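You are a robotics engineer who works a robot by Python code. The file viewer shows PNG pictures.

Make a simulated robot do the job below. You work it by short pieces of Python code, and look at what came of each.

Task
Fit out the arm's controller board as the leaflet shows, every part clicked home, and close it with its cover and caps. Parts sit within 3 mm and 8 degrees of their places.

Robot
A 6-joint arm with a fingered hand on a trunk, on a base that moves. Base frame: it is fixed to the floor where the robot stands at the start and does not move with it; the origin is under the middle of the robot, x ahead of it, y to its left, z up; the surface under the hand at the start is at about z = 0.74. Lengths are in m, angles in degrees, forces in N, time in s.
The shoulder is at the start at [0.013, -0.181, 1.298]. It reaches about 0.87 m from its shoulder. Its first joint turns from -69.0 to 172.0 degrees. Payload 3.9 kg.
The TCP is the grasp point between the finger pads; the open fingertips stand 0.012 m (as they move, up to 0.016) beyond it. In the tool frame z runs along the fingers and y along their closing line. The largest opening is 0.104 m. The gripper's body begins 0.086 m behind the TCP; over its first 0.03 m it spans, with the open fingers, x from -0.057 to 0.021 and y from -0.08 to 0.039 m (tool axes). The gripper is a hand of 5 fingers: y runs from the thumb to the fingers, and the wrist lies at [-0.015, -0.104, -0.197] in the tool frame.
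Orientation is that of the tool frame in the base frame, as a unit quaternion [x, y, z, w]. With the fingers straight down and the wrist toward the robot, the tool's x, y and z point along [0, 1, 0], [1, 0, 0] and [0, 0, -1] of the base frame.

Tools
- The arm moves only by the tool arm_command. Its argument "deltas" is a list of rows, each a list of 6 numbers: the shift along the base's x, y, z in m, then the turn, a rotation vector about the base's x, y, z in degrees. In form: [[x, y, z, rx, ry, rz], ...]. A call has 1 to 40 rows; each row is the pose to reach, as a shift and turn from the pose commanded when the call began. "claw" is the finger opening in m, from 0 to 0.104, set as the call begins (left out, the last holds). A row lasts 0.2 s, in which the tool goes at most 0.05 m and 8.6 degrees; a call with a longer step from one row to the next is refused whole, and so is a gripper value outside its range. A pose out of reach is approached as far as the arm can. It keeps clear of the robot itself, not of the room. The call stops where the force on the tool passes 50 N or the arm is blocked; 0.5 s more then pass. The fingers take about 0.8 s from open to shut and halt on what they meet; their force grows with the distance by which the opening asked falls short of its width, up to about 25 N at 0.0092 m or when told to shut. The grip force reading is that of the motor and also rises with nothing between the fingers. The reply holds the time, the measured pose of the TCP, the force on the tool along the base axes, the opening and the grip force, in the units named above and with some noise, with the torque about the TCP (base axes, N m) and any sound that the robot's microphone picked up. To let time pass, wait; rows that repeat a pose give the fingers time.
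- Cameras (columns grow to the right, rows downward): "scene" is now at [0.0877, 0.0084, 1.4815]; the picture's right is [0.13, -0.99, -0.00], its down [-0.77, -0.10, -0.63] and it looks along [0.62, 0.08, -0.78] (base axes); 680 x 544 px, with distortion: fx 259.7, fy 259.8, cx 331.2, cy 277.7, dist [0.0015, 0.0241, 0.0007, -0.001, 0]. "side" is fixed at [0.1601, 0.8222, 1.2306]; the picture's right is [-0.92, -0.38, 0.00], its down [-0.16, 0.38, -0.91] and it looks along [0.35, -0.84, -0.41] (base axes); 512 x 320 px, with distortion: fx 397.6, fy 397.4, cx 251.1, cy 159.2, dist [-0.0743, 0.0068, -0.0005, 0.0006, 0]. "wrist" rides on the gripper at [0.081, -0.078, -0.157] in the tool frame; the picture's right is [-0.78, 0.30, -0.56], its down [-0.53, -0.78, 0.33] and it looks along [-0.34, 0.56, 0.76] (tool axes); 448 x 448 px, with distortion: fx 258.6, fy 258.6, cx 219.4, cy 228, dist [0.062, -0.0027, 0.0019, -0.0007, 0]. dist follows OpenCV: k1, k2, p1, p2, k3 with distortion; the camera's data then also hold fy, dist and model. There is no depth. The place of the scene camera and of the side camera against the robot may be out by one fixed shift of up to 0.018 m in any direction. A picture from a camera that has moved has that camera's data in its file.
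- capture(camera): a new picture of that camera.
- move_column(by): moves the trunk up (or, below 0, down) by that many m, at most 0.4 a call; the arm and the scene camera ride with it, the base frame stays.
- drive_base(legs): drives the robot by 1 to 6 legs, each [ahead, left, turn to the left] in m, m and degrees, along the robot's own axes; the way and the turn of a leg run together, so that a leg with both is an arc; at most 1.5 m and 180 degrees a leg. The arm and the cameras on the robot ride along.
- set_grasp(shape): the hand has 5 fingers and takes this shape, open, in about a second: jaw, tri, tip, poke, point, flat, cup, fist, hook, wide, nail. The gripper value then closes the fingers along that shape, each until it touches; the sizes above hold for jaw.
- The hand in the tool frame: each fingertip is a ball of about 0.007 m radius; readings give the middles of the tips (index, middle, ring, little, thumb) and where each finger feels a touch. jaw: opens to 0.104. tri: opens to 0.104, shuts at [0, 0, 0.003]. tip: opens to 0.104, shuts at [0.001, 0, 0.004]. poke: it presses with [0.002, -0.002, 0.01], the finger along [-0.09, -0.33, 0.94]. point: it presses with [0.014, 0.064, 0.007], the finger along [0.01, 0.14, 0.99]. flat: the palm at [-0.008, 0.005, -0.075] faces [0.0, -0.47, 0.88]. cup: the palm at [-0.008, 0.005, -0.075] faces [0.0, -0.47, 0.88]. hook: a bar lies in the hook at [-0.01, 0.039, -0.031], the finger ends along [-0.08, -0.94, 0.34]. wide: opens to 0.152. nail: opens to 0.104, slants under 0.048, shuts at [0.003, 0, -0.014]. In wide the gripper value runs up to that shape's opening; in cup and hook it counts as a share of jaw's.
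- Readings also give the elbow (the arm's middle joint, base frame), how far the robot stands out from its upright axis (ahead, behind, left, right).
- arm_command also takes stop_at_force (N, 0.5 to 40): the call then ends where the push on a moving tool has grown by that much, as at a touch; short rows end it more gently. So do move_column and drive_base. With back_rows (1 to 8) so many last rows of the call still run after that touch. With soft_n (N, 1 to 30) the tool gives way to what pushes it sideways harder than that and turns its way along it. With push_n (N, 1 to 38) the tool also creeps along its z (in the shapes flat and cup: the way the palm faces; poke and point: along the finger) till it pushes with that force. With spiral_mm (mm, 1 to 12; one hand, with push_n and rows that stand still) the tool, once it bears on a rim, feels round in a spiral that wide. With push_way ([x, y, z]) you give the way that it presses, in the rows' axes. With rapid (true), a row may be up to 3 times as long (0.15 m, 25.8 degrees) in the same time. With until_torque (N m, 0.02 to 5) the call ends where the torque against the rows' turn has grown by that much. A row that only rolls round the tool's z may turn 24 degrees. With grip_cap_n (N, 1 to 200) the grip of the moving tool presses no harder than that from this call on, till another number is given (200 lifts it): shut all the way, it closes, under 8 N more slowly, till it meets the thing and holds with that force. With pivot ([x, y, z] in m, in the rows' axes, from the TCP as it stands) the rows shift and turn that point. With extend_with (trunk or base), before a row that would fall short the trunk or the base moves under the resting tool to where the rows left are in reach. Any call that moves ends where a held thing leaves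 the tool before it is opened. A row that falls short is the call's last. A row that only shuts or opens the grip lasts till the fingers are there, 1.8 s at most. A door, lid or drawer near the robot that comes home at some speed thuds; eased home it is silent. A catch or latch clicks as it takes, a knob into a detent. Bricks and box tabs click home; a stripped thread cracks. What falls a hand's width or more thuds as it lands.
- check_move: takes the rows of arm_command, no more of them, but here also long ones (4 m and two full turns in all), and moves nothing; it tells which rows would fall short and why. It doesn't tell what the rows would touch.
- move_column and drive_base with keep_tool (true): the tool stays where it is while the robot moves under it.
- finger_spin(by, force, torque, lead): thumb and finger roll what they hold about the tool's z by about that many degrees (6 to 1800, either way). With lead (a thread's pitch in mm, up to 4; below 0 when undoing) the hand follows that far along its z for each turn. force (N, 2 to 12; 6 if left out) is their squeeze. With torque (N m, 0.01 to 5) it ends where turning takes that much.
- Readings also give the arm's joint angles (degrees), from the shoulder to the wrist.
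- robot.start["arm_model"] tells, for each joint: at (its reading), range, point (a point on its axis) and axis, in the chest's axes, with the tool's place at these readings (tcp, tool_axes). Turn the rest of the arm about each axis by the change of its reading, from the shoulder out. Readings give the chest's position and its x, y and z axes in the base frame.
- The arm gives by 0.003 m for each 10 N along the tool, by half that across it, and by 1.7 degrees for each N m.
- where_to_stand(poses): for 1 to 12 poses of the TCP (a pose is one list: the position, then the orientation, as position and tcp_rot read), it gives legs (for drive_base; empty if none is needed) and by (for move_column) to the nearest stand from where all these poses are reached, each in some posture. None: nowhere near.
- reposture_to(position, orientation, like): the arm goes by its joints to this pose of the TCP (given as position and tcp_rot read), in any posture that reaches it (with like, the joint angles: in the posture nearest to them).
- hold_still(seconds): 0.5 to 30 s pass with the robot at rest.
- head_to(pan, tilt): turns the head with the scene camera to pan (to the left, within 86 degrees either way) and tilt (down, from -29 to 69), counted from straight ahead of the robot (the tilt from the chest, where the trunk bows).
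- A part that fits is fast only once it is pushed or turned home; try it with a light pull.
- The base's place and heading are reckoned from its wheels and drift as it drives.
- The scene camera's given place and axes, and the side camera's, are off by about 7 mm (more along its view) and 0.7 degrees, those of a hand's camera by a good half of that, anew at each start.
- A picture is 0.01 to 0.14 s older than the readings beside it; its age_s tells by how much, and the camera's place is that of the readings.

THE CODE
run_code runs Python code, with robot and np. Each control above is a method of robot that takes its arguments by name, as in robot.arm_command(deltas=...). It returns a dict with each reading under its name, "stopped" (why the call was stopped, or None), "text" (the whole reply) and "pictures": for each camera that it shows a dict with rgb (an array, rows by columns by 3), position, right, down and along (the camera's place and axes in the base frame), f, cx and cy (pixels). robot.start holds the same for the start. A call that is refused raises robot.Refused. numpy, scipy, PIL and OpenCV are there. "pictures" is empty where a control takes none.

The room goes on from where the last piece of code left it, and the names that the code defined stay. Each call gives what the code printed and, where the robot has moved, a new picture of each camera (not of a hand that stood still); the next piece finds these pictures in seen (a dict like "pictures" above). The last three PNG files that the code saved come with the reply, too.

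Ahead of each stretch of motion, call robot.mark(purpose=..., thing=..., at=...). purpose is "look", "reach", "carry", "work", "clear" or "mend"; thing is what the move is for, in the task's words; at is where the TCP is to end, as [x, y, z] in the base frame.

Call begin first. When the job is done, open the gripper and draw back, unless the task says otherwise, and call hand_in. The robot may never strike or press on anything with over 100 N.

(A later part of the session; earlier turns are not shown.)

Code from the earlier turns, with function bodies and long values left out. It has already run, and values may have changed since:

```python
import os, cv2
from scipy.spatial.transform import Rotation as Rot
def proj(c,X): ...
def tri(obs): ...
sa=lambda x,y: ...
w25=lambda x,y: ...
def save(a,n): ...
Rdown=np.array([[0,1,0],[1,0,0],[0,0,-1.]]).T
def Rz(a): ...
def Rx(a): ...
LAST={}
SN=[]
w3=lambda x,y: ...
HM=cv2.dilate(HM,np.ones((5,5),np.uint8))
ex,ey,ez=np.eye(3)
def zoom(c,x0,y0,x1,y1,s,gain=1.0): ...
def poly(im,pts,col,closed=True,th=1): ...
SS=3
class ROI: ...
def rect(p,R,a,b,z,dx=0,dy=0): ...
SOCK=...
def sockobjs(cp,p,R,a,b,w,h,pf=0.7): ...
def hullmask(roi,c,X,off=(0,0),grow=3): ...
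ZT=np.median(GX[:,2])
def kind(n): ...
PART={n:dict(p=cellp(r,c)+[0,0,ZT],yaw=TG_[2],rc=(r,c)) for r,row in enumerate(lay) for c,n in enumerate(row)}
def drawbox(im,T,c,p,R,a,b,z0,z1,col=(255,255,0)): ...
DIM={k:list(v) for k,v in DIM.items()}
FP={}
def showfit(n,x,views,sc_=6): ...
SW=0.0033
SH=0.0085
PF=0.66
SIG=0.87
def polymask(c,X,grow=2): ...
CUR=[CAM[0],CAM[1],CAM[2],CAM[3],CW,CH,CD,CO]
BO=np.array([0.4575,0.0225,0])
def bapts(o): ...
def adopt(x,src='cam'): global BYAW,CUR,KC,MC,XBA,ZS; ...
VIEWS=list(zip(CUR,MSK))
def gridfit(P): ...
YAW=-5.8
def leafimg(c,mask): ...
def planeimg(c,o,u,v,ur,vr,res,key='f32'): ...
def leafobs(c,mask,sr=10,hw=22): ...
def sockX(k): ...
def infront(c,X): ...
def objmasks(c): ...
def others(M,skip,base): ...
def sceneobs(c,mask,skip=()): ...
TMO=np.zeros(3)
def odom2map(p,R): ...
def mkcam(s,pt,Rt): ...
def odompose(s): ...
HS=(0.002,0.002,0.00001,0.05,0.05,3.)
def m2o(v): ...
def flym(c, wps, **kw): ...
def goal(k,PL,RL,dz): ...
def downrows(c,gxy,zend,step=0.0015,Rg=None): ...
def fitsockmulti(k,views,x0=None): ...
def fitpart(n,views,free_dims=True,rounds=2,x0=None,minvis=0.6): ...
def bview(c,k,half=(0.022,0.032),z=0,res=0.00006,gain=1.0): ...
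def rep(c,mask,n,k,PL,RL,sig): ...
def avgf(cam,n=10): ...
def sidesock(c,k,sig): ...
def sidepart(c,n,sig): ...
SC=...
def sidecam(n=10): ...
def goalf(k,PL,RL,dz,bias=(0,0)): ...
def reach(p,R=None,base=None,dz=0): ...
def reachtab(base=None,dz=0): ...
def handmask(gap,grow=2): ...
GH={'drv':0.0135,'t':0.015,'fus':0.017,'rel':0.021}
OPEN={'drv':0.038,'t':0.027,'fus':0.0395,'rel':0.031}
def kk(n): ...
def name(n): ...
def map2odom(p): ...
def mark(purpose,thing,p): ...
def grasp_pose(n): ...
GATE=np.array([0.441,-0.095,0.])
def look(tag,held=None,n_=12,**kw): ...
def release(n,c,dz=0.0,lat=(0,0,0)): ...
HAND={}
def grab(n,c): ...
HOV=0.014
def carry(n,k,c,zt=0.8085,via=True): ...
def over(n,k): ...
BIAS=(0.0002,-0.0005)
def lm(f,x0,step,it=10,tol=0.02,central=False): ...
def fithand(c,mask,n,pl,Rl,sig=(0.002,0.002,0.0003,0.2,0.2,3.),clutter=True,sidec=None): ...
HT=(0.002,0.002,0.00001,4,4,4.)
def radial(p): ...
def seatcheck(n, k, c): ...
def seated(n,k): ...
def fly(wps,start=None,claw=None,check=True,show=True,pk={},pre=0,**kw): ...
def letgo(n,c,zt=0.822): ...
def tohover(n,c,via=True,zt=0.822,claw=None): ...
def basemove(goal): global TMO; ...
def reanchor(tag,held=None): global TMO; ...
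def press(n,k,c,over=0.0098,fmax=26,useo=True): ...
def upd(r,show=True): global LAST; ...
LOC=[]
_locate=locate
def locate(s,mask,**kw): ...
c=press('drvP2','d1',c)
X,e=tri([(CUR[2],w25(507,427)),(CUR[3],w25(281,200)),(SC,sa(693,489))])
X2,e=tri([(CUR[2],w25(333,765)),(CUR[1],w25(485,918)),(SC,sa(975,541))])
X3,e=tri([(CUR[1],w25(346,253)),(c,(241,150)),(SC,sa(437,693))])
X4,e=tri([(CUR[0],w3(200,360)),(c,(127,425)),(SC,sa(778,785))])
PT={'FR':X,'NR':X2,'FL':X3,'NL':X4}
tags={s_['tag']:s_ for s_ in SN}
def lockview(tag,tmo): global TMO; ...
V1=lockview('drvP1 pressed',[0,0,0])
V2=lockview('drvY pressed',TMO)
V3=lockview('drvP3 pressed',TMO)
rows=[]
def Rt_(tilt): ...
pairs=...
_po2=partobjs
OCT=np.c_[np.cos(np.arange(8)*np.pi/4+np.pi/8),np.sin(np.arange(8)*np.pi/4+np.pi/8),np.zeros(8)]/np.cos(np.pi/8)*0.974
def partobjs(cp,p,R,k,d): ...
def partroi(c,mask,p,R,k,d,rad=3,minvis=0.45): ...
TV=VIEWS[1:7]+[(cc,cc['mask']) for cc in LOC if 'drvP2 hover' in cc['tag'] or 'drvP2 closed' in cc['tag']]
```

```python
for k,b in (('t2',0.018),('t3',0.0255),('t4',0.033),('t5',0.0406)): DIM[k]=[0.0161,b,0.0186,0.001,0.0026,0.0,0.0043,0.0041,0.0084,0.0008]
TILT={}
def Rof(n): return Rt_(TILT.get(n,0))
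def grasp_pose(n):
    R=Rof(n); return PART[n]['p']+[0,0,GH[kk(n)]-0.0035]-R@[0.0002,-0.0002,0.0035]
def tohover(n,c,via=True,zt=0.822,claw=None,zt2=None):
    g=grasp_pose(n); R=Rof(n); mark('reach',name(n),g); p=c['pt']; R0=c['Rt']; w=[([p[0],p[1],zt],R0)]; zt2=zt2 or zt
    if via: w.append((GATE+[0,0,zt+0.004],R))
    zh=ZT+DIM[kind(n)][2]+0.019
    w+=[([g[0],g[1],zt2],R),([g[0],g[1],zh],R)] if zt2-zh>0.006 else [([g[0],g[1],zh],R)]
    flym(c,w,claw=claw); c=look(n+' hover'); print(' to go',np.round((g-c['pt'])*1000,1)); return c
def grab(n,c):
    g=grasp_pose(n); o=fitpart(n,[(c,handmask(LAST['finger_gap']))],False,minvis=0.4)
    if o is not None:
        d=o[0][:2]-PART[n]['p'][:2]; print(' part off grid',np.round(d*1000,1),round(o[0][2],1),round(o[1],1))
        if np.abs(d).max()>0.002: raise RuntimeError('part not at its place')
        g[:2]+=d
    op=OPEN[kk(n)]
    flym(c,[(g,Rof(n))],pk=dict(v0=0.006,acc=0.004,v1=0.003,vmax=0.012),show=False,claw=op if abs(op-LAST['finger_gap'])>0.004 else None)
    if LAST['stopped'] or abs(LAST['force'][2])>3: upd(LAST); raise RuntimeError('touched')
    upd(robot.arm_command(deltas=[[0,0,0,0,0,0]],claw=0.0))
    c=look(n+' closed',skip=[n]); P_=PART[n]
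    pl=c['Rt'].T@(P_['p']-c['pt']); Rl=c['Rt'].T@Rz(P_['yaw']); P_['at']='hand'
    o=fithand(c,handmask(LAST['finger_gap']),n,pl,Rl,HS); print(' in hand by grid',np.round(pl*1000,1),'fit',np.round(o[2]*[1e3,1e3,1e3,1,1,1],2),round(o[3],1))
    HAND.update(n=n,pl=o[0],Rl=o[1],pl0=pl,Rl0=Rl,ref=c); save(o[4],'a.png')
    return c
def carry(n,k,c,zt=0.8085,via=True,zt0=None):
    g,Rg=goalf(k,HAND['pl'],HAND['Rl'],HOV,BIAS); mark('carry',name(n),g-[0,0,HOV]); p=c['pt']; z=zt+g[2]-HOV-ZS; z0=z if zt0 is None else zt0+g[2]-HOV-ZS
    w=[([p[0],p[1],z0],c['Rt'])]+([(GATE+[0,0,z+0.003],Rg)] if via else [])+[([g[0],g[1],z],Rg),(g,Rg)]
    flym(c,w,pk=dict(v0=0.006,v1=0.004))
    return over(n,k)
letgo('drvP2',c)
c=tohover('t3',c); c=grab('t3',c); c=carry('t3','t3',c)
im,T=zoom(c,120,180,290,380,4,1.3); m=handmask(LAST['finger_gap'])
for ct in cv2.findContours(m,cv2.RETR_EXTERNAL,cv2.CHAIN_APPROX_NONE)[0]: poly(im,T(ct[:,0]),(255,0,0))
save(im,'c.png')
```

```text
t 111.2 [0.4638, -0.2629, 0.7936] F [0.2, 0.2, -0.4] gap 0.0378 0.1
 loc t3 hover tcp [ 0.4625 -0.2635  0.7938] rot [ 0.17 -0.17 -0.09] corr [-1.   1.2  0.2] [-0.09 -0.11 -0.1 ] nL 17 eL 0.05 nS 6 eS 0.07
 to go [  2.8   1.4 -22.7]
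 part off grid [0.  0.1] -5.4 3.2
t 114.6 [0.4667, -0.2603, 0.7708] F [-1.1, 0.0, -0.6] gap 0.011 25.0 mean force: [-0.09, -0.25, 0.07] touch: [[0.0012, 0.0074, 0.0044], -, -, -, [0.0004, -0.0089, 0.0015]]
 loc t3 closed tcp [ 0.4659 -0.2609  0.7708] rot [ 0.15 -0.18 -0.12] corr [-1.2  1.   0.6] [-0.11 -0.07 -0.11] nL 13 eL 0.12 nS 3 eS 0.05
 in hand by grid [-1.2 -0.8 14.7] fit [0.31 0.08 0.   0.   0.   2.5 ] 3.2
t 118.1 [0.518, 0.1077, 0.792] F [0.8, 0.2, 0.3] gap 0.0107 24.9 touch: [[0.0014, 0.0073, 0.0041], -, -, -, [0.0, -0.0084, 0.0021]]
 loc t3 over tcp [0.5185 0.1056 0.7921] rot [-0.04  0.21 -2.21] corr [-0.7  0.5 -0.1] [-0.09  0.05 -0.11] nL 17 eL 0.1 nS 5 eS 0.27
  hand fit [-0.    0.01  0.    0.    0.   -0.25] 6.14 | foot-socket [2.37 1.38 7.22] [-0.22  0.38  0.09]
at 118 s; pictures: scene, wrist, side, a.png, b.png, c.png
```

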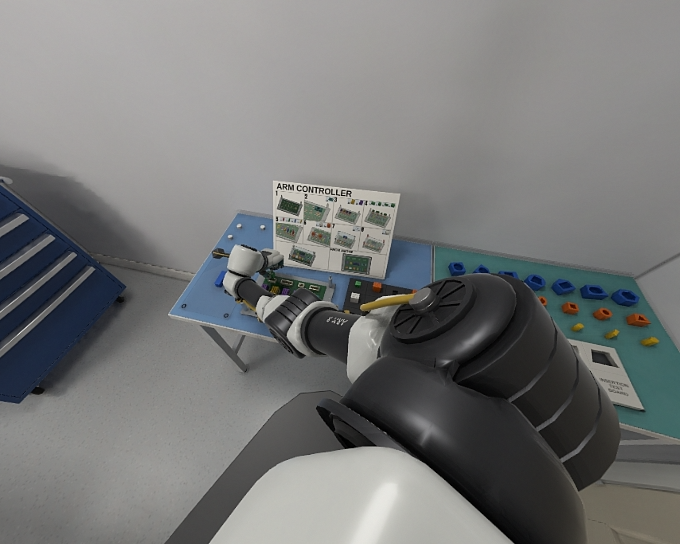

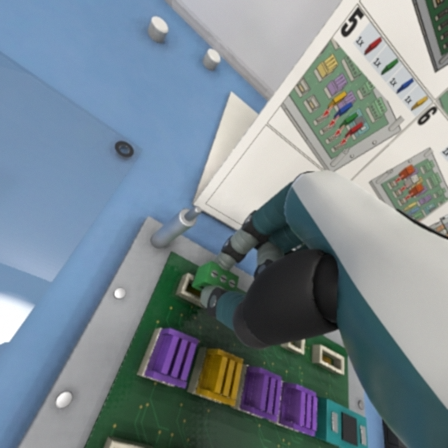

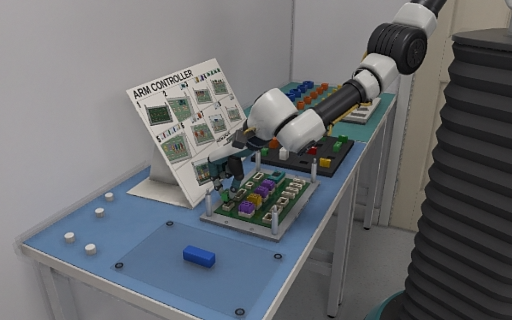

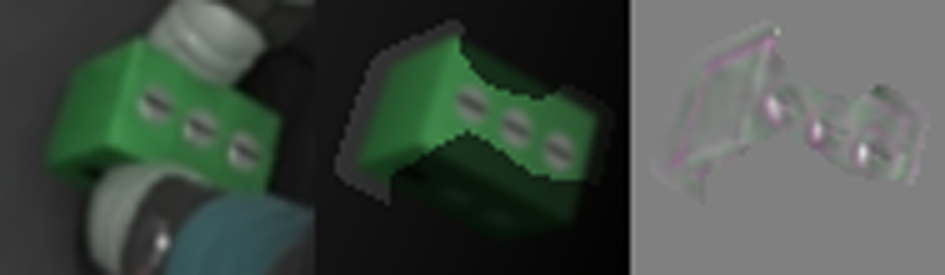

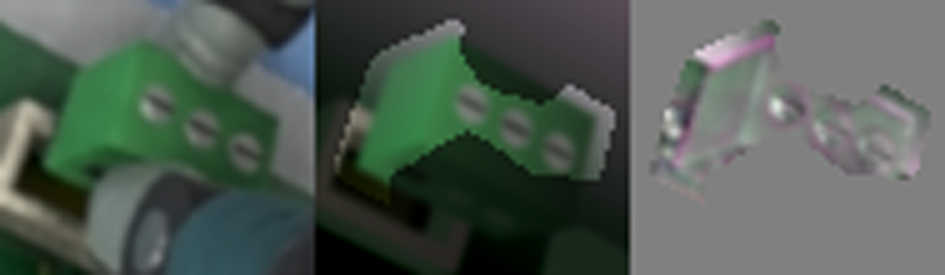

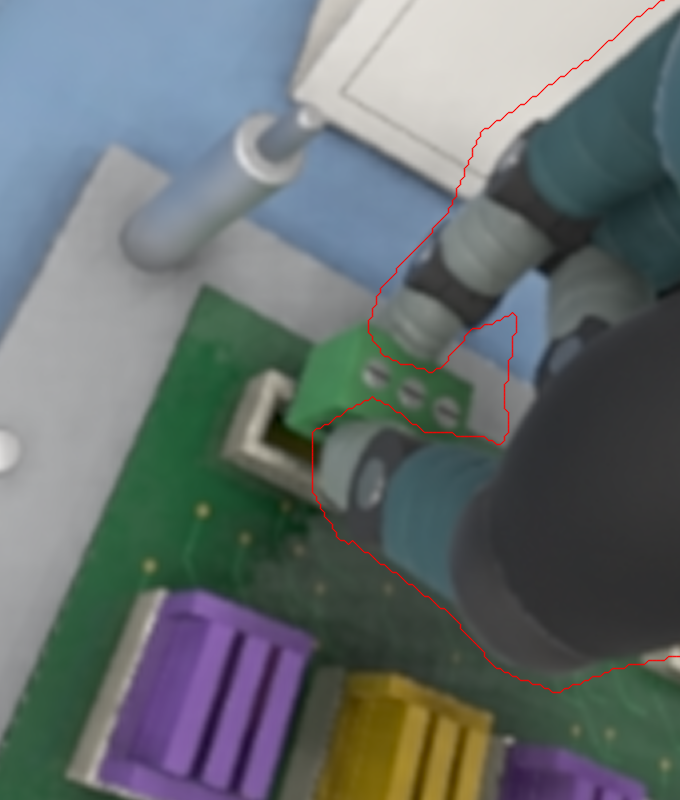

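```python
VV=[(V1,HM),(V2,handmask(0.02)),(V3,handmask(0.02))]+VIEWS[:2]
x,im=fitsockmulti('t3',VV)
x,im=fitsockmulti('r1',VV)
x,im=fitsockmulti('r2',VV)
m=handmask(LAST['finger_gap'])
o=fithand(HAND['ref'],m,'t3',HAND['pl0'],HAND['Rl0'],HT); print(o[2],o[3])
o=rep(c,m,'t3','t3',HAND['pl0'],HAND['Rl0'],HT)
print(LAST['joint angles'])
im,T=zoom(c,160,240,260,330,10,1.3); S=SOCK['t3']; drawbox(im,T,c,S['p'],Rz(BYAW),S['a'],S['b'],-SH,0,(255,0,0)); save(im,'a.png')
```

```text
t3 5 [ 0.58  0.26 -0.75] 0.18 [16.53 27.98  3.36  8.4   6.99 13.76] 6.75
r1 5 [ 0.3   0.53 -0.89] -0.02 [20.44 27.56  3.42  8.83  8.86 13.89] 8.66
r2 5 [ 0.14  0.35 -0.57] 0.23 [20.5  27.54  3.39  8.44  8.85 13.9 ] 8.33
[ 0.0001  0.0001  0.     -0.6662  1.8527  2.1967] 3.1106481573312355
  hand fit [0.2  0.06 0.   0.35 1.19 2.07] 6.0 | foot-socket [1.88 1.42 7.24] [-0.02  1.6  -0.09]
[35.4, 4.4, 0.0, 32.9, -35.8, -56.3, 81.4]
at 118 s; pictures: a.png
```

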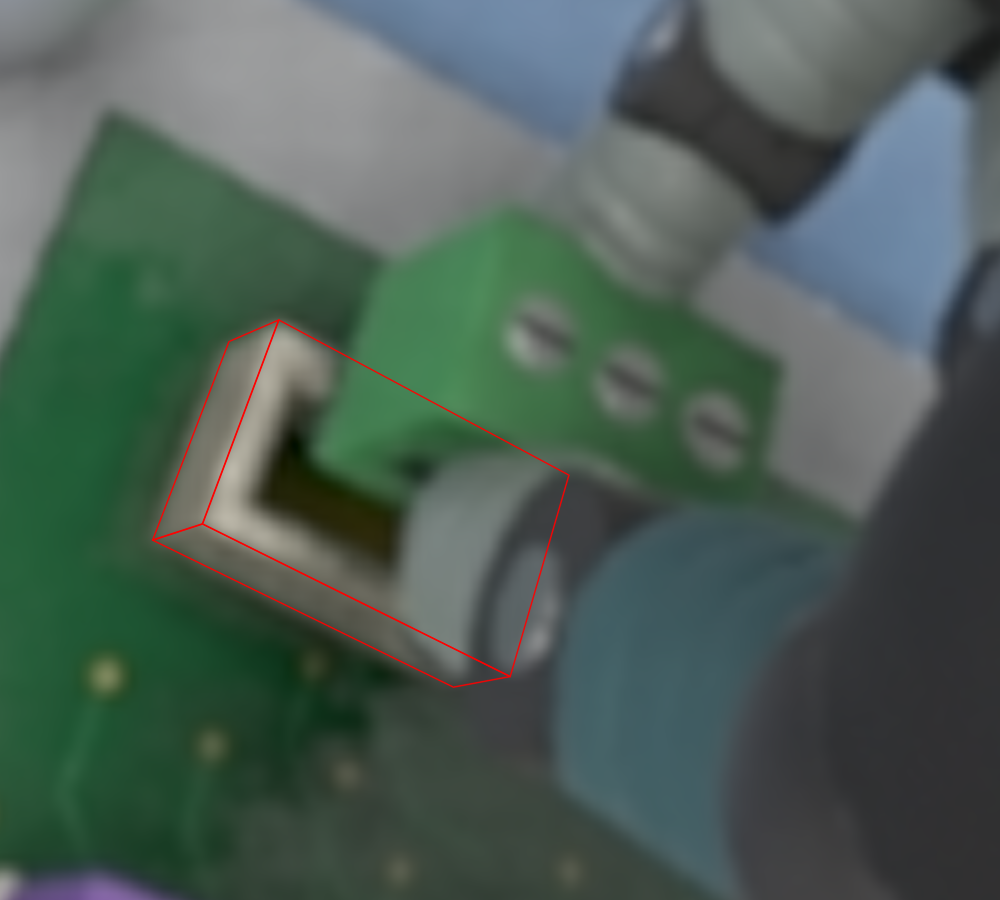

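```python
HAND['over']=o
c=press('t3','t3',c); print(HAND['ok'])
```

```text
t 121.9 [0.5159, 0.1042, 0.7774] F [-0.8, 0.4, 4.3] gap 0.0102 24.1 touch: [[0.0008, 0.007, 0.0042], -, -, -, [0.0005, -0.0098, 0.0024]] heard: snap
 loc t3 pressed tcp [0.516 0.104 0.778] rot [-0.14 -1.48 -2.27] corr [-0.7  1.3  0.6] [-0.22  0.04 -0.04] nL 17 eL 0.07 nS 3 eS 0.3
 hand vs plan [ 0.   0.1 -0.9] seat (np.float64(-0.38), np.float32(5.6))
True
at 122 s; pictures: scene, wrist, side, c.png
```

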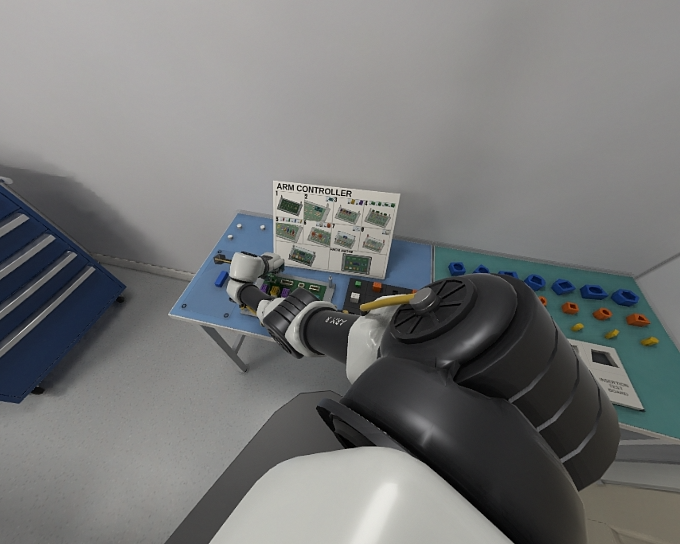

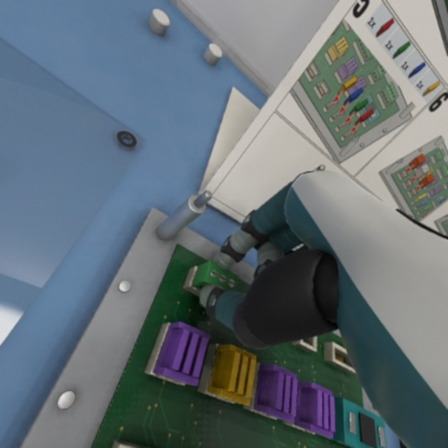

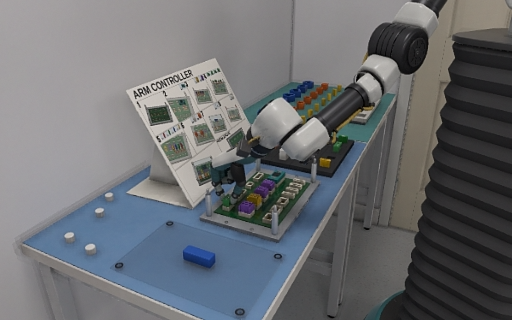

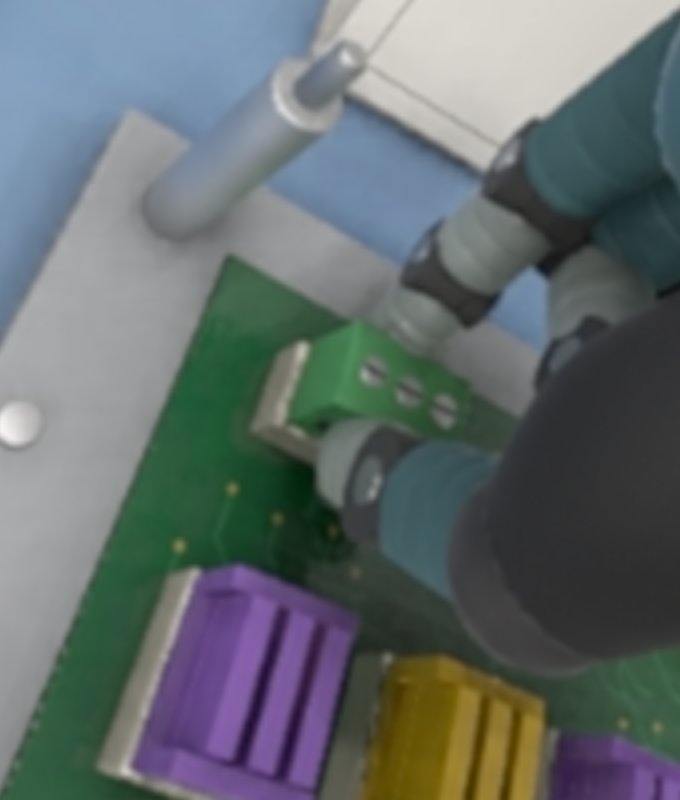

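```python
def seated(n,k): PART[n].update(at=k,p=SOCK[k]['p']-[0,0,0.0002],yaw=BYAW,lm=True)
seated('t3','t3')
def over(n,k):
    c=look(n+' over',held=n,n_=16); o=rep(c,handmask(LAST['finger_gap']),n,k,HAND['pl'],HAND['Rl'],(0.002,0.002,0.00001,2,2,4.)); HAND['over']=o; save(o[4],'b.png'); return c
letgo('t3',c)
c=tohover('t5',c,zt2=0.812); c=grab('t5',c); c=carry('t5','t5',c,zt0=0.800)
```

```text
t 129.0 [0.3359, -0.3174, 0.7945] F [0.1, -0.3, -0.1] gap 0.0286 0.0
 loc t5 hover tcp [ 0.3361 -0.3174  0.7951] rot [ 0.17 -0.07 -0.48] corr [-1.   1.7  0.6] [-0.   -0.01 -0.11] nL 1 eL 0.09 nS 7 eS 0.15
 to go [  2.9   1.7 -24. ]
 part off grid [0.1 0. ] -5.8 3.4
t 131.7 [0.3414, -0.3157, 0.7687] F [1.6, -0.7, -0.2] gap 0.0097 24.6 mean force: [0.22, -0.06, -0.07] touch: [[0.0006, 0.0076, 0.0042], -, -, -, [-0.0002, -0.009, 0.002]]
 loc t5 closed tcp [ 0.3396 -0.3158  0.7698] rot [-0.25 -0.13 -0.01] corr [-2.1  1.9  0.8] [-0.02 -0.02 -0.17] nL 1 eL 0.05 nS 6 eS 0.13
 in hand by grid [ 0.3 -0.9 13.7] fit [0.53 0.59 0.   0.   0.   1.09] 4.0
t 136.1 [0.5114, 0.0452, 0.7912] F [-1.2, -0.1, 0.3] gap 0.0096 25.2 touch: [[0.0013, 0.0074, 0.0035], -, -, -, [-0.0001, -0.0077, 0.0025]]
 loc t5 over tcp [0.511  0.0447 0.7915] rot [-0.3   0.13 -0.43] corr [-0.7  0.9 -0.1] [-0.05  0.04 -0.02] nL 28 eL 0.09 nS 6 eS 0.25
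  hand fit [-0.13 -0.02  0.    0.76  2.09  1.39] 6.23 | foot-socket [ 0.38 -1.82  7.65] [0.48 2.41 2.  ]
at 136 s; pictures: scene, wrist, side, a.png, b.png
```

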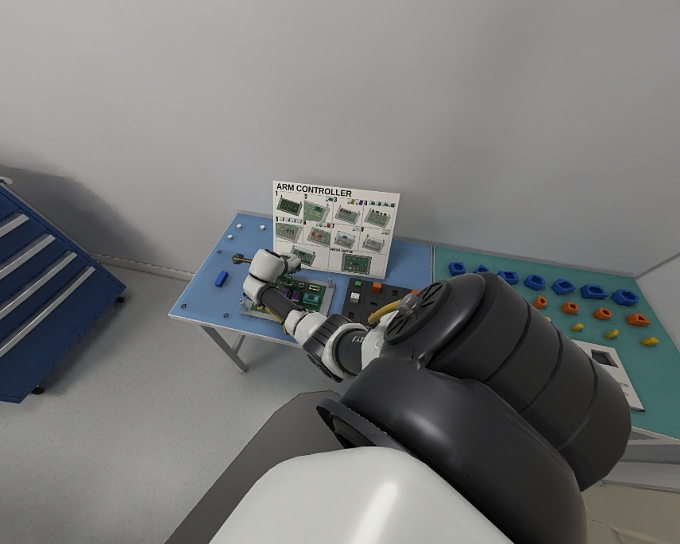

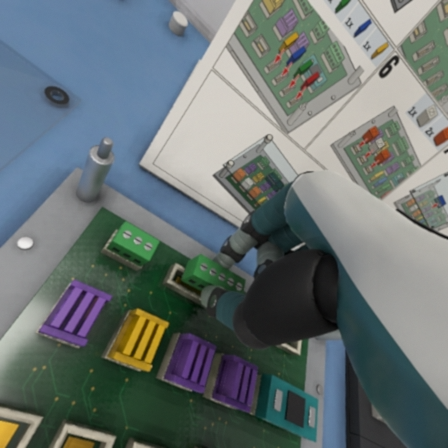

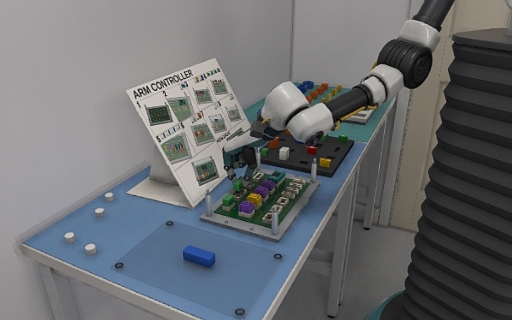

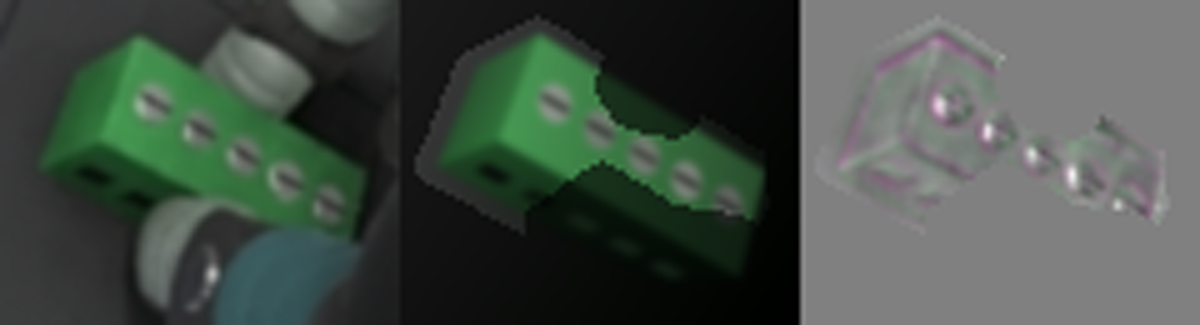

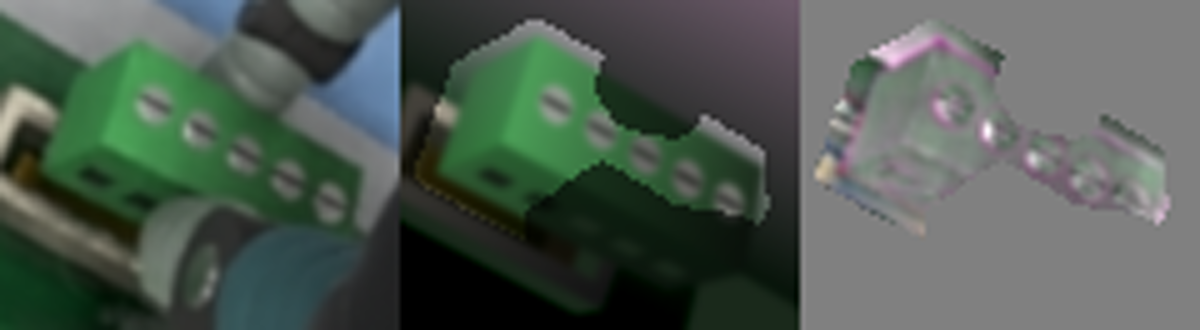

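```python
def bortho(c,z,res=0.0003,half=(0.105,0.15),gain=1.2):
    im=planeimg(c,BO+[0,0,z],Rz(BYAW)@-ey,Rz(BYAW)@ex,(-half[1],half[1]),(-half[0],half[0]),res)[0]
    return (255*(np.clip(im,0,255)/255)**(1/gain)).astype(np.uint8)
im=bortho(CUR[1],ZS-SH).astype(float); g_=im[...,1]-im[...,0]>18; g_&=im[...,1]-im[...,2]>8
rows_=np.where(g_[:,300:700].mean(1)>0.5)[0]; cols_=np.where(g_[250:600].mean(0)>0.5)[0]
PCB=(0.105-rows_.max()*0.0003,0.105-rows_.min()*0.0003,0.15-cols_.max()*0.0003,0.15-cols_.min()*0.0003); print(PCB)
def brect(x0,x1,y0,y1,z): return rect(BO+[0,0,z],Rz(BYAW),x1-x0,y1-y0,0,(x0+x1)/2,(y0+y1)/2)
def clipfront(c,Pg):
    # clip a polygon to a window near the hand, so that lens distortion does not matter
    return Pg
def localbg(c,p):
    # table/plate/board patches around the spot seen behind the held part
    d=p+[0,0,0.01]-c['position']; q=Rz(-BYAW)@(c['position']+d*(ZS-SH-c['position'][2])/d[2]-BO); O=[]
    for (x0,x1,y0,y1),z in (((-0.0955,0.087,-0.135,0.142),ZS-SH-0.002),(PCB,ZS-SH)):
        a=(max(x0,q[0]-0.04),min(x1,q[0]+0.04),max(y0,q[1]-0.05),min(y1,q[1]+0.05))
        if a[1]>a[0] and a[3]>a[2]: O.append(dict(faces=[brect(*a,z)]))
    return O
def fithand(c,mask,n,pl,Rl,sig=(0.002,0.002,0.0003,0.2,0.2,3.),clutter=True):
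    k=kind(n); p=c['pt']+c['Rt']@pl; R=c['Rt']@Rl; x=np.zeros(6); sig=np.array(sig); fr=np.where(sig>np.array([2e-5]*3+[0.06]*3))[0]
    piv=c['pt']+c['Rt']@[0,0,0.003]
    def pose(x):
        Q=Rot.from_rotvec(np.radians(x[3:])).as_matrix(); return piv+x[:3]+Q@(p-piv),Q@R
    def full(y): x=np.zeros(6); x[fr]=y; return x
    bg=localbg(c,p)
    filled={P_['at'] for P_ in PART.values()}; uv0=proj(c,p)
    near=lambda X:np.linalg.norm(proj(c,X)-uv0)<58
    items=[(np.linalg.norm(S['p']-c['position']),sockobjs(c['position'],S['p'],Rz(BYAW),S['a'],S['b'],SW,SH,PF)[:(1 if kk_ in filled else 3)]) for kk_,S in SOCK.items() if near(S['p'])]
    items+=[(np.linalg.norm(P_['p']-c['position'])-0.02,partobjs(c['position'],P_['p'],Rz(P_['yaw']),kind(m_),DIM[kind(m_)])) for m_,P_ in PART.items() if P_['at']!='hand' and m_!=n and near(P_['p']+[0,0,0.01])]
    for _,o in sorted(items,key=lambda t:-t[0]): bg+=o
    y=x[fr]
    for rd in range(2):
        r=partroi(c,mask,*pose(full(y)),k,DIM[k],3,0.1)
        use=[]
        for o in bg:
            fs=[f_ for f_ in o['faces'] if (r.cov(proj(c,f_))[3*SS:-3*SS:SS,3*SS:-3*SS:SS]*r.w).sum()>0.3]
            if fs: use.append(dict(o,faces=fs))
        f=lambda y:np.r_[r.solve(c,use+partobjs(c['position'],*pose(full(y)),k,DIM[k])),y/sig[fr]*15]
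        y,e=lm(f,y,np.array([1e-4,1e-4,1e-4,0.4,0.4,0.4])[fr],central=True)
    x=full(y); P_,R_=pose(x); pr=r.solve(c,use+partobjs(c['position'],P_,R_,k,DIM[k]),img=True); w=r.w[...,None]
    vis=cv2.resize(np.clip(np.hstack([r.im*1.2,pr*1.2*(0.4+0.6*w),128+3*(r.im-pr)*w]),0,255).astype(np.uint8),None,fx=5,fy=5,interpolation=cv2.INTER_CUBIC)
    return c['Rt'].T@(P_-c['pt']),c['Rt'].T@R_,x,e,vis
m=handmask(LAST['finger_gap'])
o=fithand(HAND['ref'],m,'t5',HAND['pl0'],HAND['Rl0'],HT); print(o[2],o[3])
o=rep(c,m,'t5','t5',HAND['pl0'],HAND['Rl0'],HS)
o=rep(c,m,'t5','t5',HAND['pl0'],HAND['Rl0'],(0.002,0.002,0.00001,2,2,4.)); save(o[4],'b.png'); save(bortho(CUR[1],ZS-SH),'a.png')
```

```text
(np.float64(-0.07739999999999998), np.float64(0.06989999999999999), np.float64(-0.10769999999999999), np.float64(0.1152))
[ 0.0002  0.0004  0.     -1.2431  2.5811  0.3872] 3.767266066690087
  hand fit [0.62 0.43 0.   0.   0.   2.33] 5.3 | foot-socket [ 1.26 -2.1   7.61] [-0.08  0.25  1.84]
  hand fit [0.34 0.47 0.   0.27 2.29 2.17] 5.06 | foot-socket [ 0.31 -2.09  7.66] [-0.06  2.56  1.69]
at 136 s; pictures: b.png, a.png
```

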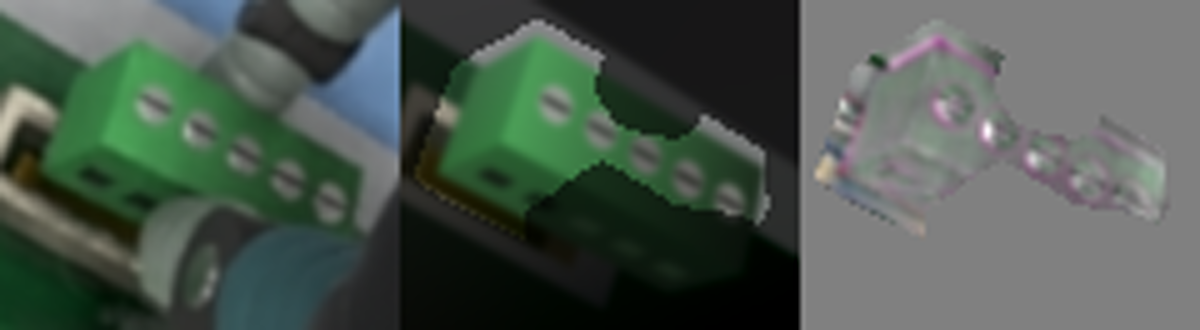

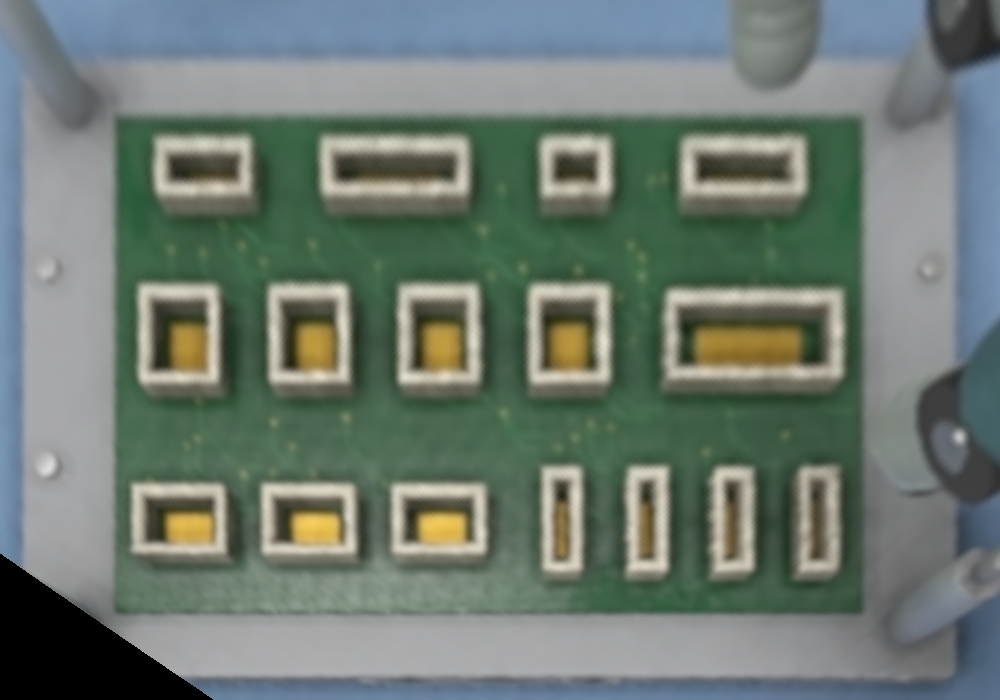

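```python
HAND['over']=o
c=press('t5','t5',c); print(HAND['ok'])
```

```text
t 139.8 [0.5098, 0.048, 0.7769] F [-2.3, -1.0, 1.9] gap 0.0097 24.5 touch: [[0.0002, 0.0067, 0.0038], -, -, -, [0.0, -0.0094, 0.0021]] heard: snap
 loc t5 pressed tcp [0.5105 0.047  0.777 ] rot [-0.34 -2.57 -2.39] corr [-0.2  0.3 -0.2] [-0.08  0.03 -0.01] nL 29 eL 0.1 nS 6 eS 0.39
 hand vs plan [ 0.3  0.7 -0.9] seat (np.float64(-0.05), np.float32(6.0))
True
at 140 s; pictures: scene, wrist, side, c.png
```

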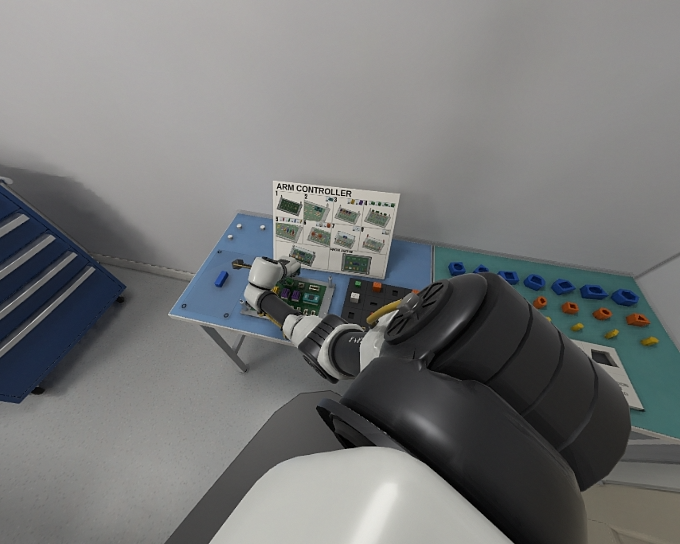

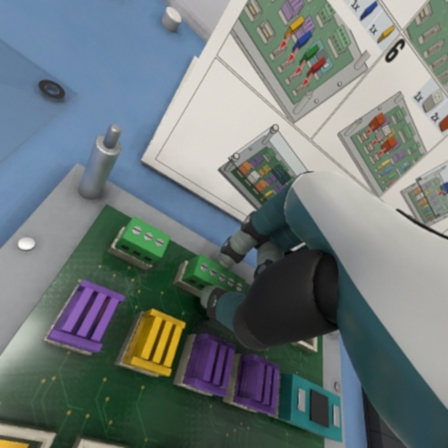

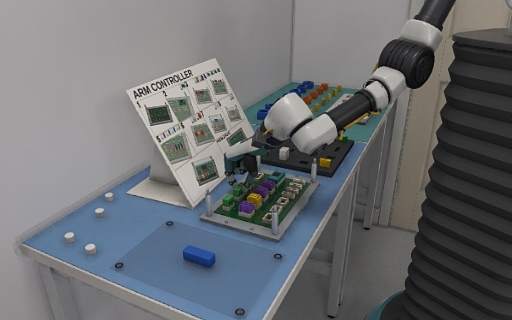

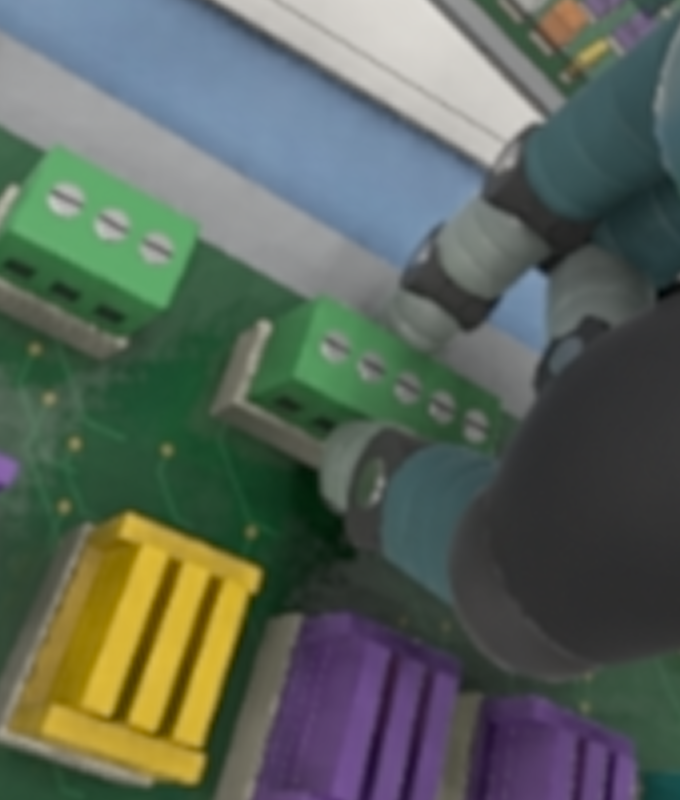

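```python
GATE=np.array([0.436,-0.098,0.])
letgo('t5',c)
c=tohover('t2',c,zt=0.824); c=grab('t2',c); c=carry('t2','t2',c,zt=0.812)
```

```text
t 144.8 [0.5326, -0.2008, 0.7924] F [0.3, 0.0, 0.4] gap 0.0267 0.0
 loc t2 hover tcp [ 0.531  -0.2013  0.7934] rot [-0.27  0.01 -0.05] corr [-0.6  0.9  0.9] [-0.07 -0.09 -0.  ] nL 23 eL 0.07 nS 3 eS 0.23
 to go [  0.8  -1.3 -22.3]
 part off grid [-0.1 -0.1] -6.3 3.5
t 147.3 [0.5323, -0.2028, 0.771] F [0.1, -0.4, -0.1] gap 0.0102 24.8 mean force: [0.13, 0.18, 0.3] touch: [[0.0014, 0.0078, 0.0042], -, -, -, [0.0001, -0.0086, 0.003]]
 loc t2 closed tcp [ 0.5317 -0.2029  0.7711] rot [ 0.22  0.07 -0.06] corr [-0.8  1.  -0.7] [-0.04 -0.03 -0.06] nL 18 eL 0.07 nS 1 eS 0.24
 in hand by grid [ 0.5 -0.1 15. ] fit [ 0.78 -0.62  0.    0.    0.    2.38] 3.1
t 150.9 [0.5035, -0.0067, 0.7934] F [-0.2, -0.6, -0.6] gap 0.0104 25.1 touch: [[0.001, 0.0079, 0.0043], -, -, -, [0.0012, -0.0079, 0.0022]]
 loc t2 over tcp [ 0.5039 -0.0072  0.7934] rot [ 0.37  0.12 -2.17] corr [-0.7  0.9 -0. ] [-0.06  0.07 -0.  ] nL 34 eL 0.05 nS 6 eS 0.27
  hand fit [-0.13  0.76  0.    0.3   2.18 -3.32] 4.77 | foot-socket [-0.44 -1.65  8.12] [ 0.22  2.26 -3.13]
at 151 s; pictures: scene, wrist, side, a.png, b.png
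```

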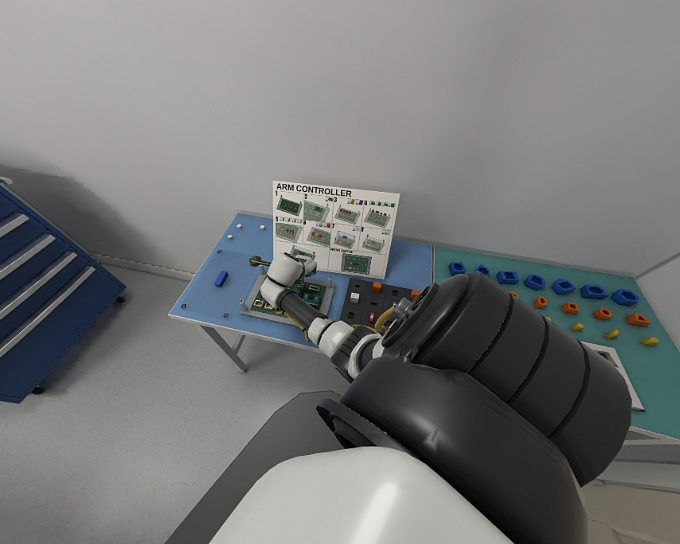

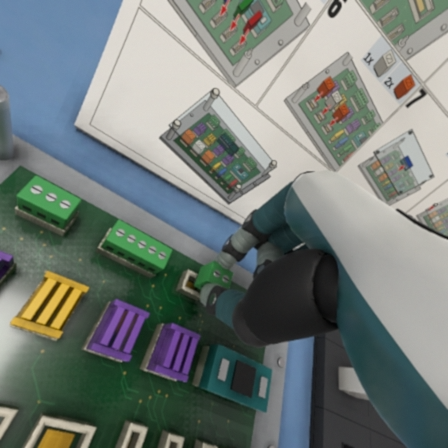

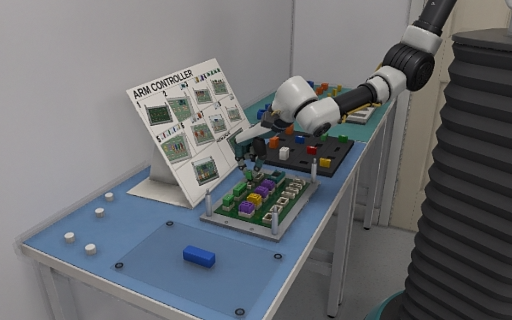

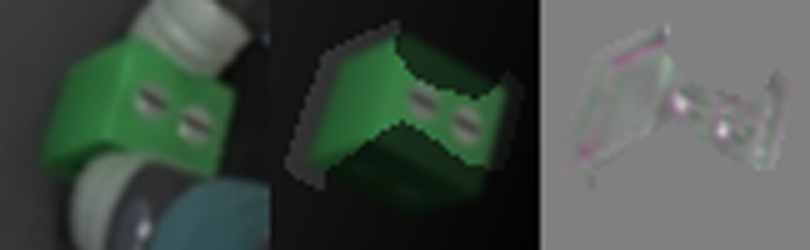

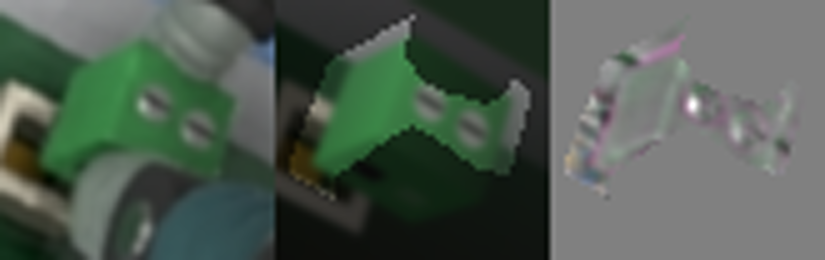

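```python
c=press('t2','t2',c); print(HAND['ok'])
```

```text
t 154.7 [0.5039, -0.0039, 0.7781] F [0.3, -0.9, 2.3] gap 0.01 25.1 touch: [[0.0012, 0.0074, 0.0039], -, -, -, [0.0009, -0.0078, 0.0028]] heard: snap
 loc t2 pressed tcp [ 0.5041 -0.0054  0.7783] rot [-0.2  -2.15  0.65] corr [-0.7  0.2  0.1] [-0.08  0.07 -0.02] nL 33 eL 0.06 nS 6 eS 0.34
 hand vs plan [ 0.1  0.5 -1. ] seat (np.float64(0.22), np.float32(5.3))
True
at 155 s; pictures: scene, wrist, side, c.png
```

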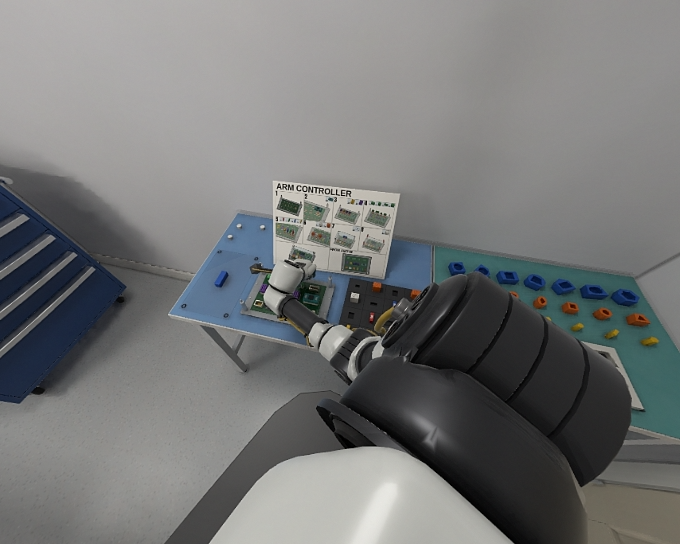

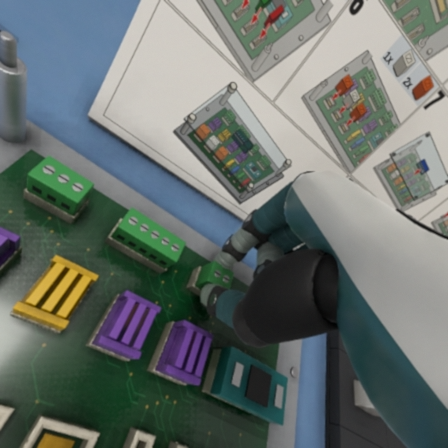

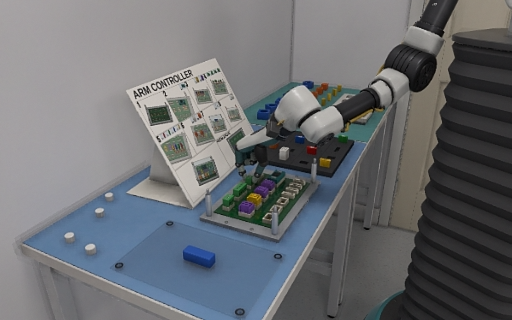

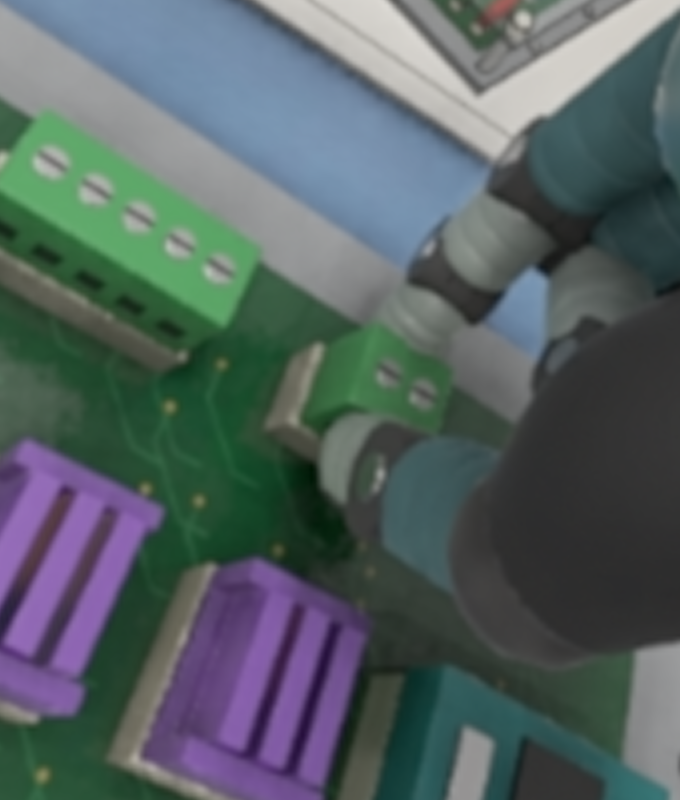

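```python
import inspect
for n,k in [('t4','t4'),('fusY','f1'),('fusB','f2'),('fusG','f3'),('fusR','f4'),('relO2','r3'),('relW','r2'),('relO1','r1')]:
    for tl in (0,8,12,15,20):
        R=Rt_(tl); p=PART[n]['p']; zg=GH[kk(n)]
        out=[]
        for P_ in ([p[0],p[1],ZT+zg],[p[0],p[1],ZT+DIM[kind(n)][2]+0.019],[p[0],p[1],0.812],SOCK[k]['p']+[0,0,zg-0.01],SOCK[k]['p']+[0,0,zg+0.045]):
            q,e,lim,bb,sv=reach(P_,R); out.append('%.1f/%.0f/%.0f'%(e*1000 if np.isscalar(e) else np.max(e)*1000,lim,bb))
        print(n,tl,out)
```

```text
t4 0 ['0.0/7/250', '0.0/1/276', '0.0/-6/302', '0.0/37/109', '0.0/40/119']
t4 8 ['0.0/11/239', '0.0/6/263', '0.0/-0/287', '0.0/35/103', '0.0/37/111']
t4 12 ['0.0/13/231', '0.0/8/254', '0.0/4/278', '0.0/34/102', '0.0/36/107']
t4 15 ['0.0/15/225', '0.0/11/247', '0.0/6/269', '0.0/34/101', '0.0/35/105']
t4 20 ['0.0/19/213', '0.0/15/234', '0.0/11/254', '0.0/32/100', '0.0/34/103']
fusY 0 ['0.0/35/91', '0.0/36/98', '0.0/32/102', '0.0/23/25', '0.0/22/22']
fusY 8 ['0.0/32/75', '0.0/33/80', '0.0/34/83', '0.0/21/23', '0.0/21/19']
fusY 12 ['0.0/31/68', '0.0/31/72', '0.0/32/75', '0.0/21/22', '0.0/20/18']
fusY 15 ['0.0/30/63', '0.0/30/66', '0.0/31/68', '0.0/20/23', '0.0/20/19']
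fusY 20 ['0.0/28/55', '0.0/29/57', '0.0/29/59', '0.0/20/26', '0.0/19/20']
fusB 0 ['0.0/21/252', '0.0/16/276', '0.0/11/295', '0.0/24/30', '0.0/24/30']
fusB 8 ['0.0/26/239', '0.0/22/262', '0.0/18/279', '0.0/23/25', '0.0/23/23']
fusB 12 ['0.0/29/231', '0.0/25/252', '0.0/22/268', '0.0/22/24', '0.0/22/22']
fusB 15 ['0.0/31/224', '0.0/28/244', '0.0/25/259', '0.0/22/24', '0.0/21/21']
fusB 20 ['0.0/35/212', '0.0/32/230', '0.0/29/244', '0.0/21/24', '0.0/21/20']
fusG 0 ['0.0/4/212', '0.0/-1/236', '0.0/-5/253', '0.0/26/40', '0.0/26/42']
fusG 8 ['0.0/8/197', '0.0/4/219', '0.0/0/235', '0.0/24/30', '0.0/24/31']
fusG 12 ['0.0/10/188', '0.0/6/209', '0.0/3/224', '0.0/24/27', '0.0/23/26']
fusG 15 ['0.0/12/181', '0.0/9/201', '0.0/6/215', '0.0/23/27', '0.0/23/25']
fusG 20 ['0.0/16/169', '0.0/12/187', '0.0/10/200', '0.0/22/26', '0.0/22/23']
fusR 0 ['0.0/29/184', '0.0/26/202', '0.0/24/215', '0.0/28/50', '0.0/28/55']
fusR 8 ['0.0/34/167', '0.0/32/182', '0.0/30/193', '0.0/26/40', '0.0/26/42']
fusR 12 ['0.0/37/158', '0.0/35/171', '0.0/33/181', '0.0/25/35', '0.0/25/36']
fusR 15 ['0.0/38/150', '0.0/37/163', '0.0/36/172', '0.0/24/32', '0.0/25/32']
fusR 20 ['0.0/40/139', '0.0/36/150', '0.0/33/158', '0.0/24/29', '0.0/24/28']
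relO2 0 ['0.0/16/288', '0.0/5/318', '0.0/2/327', '0.0/21/21', '0.0/20/17']
relO2 8 ['0.0/20/282', '0.0/11/311', '0.0/8/320', '0.0/20/22', '0.0/19/17']
relO2 12 ['0.0/23/276', '0.0/14/305', '0.0/12/314', '0.0/19/24', '0.0/19/18']
relO2 15 ['0.0/25/272', '0.0/17/300', '0.0/15/308', '0.0/19/25', '0.0/18/19']
relO2 20 ['0.0/29/262', '0.0/22/289', '0.0/20/296', '0.0/19/29', '0.0/18/21']
relW 0 ['0.0/45/181', '0.0/43/198', '0.0/42/203', '0.0/19/22', '0.0/18/16']
relW 8 ['0.0/48/165', '0.0/43/179', '0.0/42/183', '0.0/18/26', '0.0/18/18']
relW 12 ['0.0/45/156', '0.0/40/169', '0.0/39/172', '0.0/18/28', '0.0/17/20']
relW 15 ['0.0/43/150', '0.0/38/162', '0.0/37/165', '0.0/18/31', '0.0/17/22']
relW 20 ['0.0/40/139', '0.0/35/150', '0.0/34/152', '0.0/17/34', '0.0/17/25']
relO1 0 ['0.0/40/240', '0.0/35/263', '0.0/34/269', '0.0/18/27', '0.0/17/18']
relO1 8 ['0.0/45/226', '0.0/41/246', '0.0/40/252', '0.0/17/31', '0.0/16/22']
relO1 12 ['0.0/47/217', '0.0/44/237', '0.0/43/242', '0.0/17/34', '0.0/16/24']
relO1 15 ['0.0/49/211', '0.0/46/229', '0.0/46/234', '0.0/17/36', '0.0/16/25']
relO1 20 ['0.0/47/200', '0.0/42/216', '0.0/41/221', '1478.9/-0/42', '0.0/16/28']
at 155 s; pictures: none, as the robot has not moved
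```

```python
TILT['t4']=15
letgo('t2',c); c=tohover('t4',c,via=True,zt=0.818,zt2=0.806)
```

```text
t 160.0 [0.3921, -0.3853, 0.7909] F [0.5, -0.3, 0.5] gap 0.0292 0.2
 loc t4 hover tcp [ 0.3903 -0.3864  0.7931] rot [-14.48   1.19   0.37] corr [-2.3  0.7  0.9] [ 0.17 -0.09  0.02] nL 0 eL None nS 6 eS 0.12
 to go [  1.8  -0.2 -22. ]
at 160 s; pictures: scene, wrist, side
```

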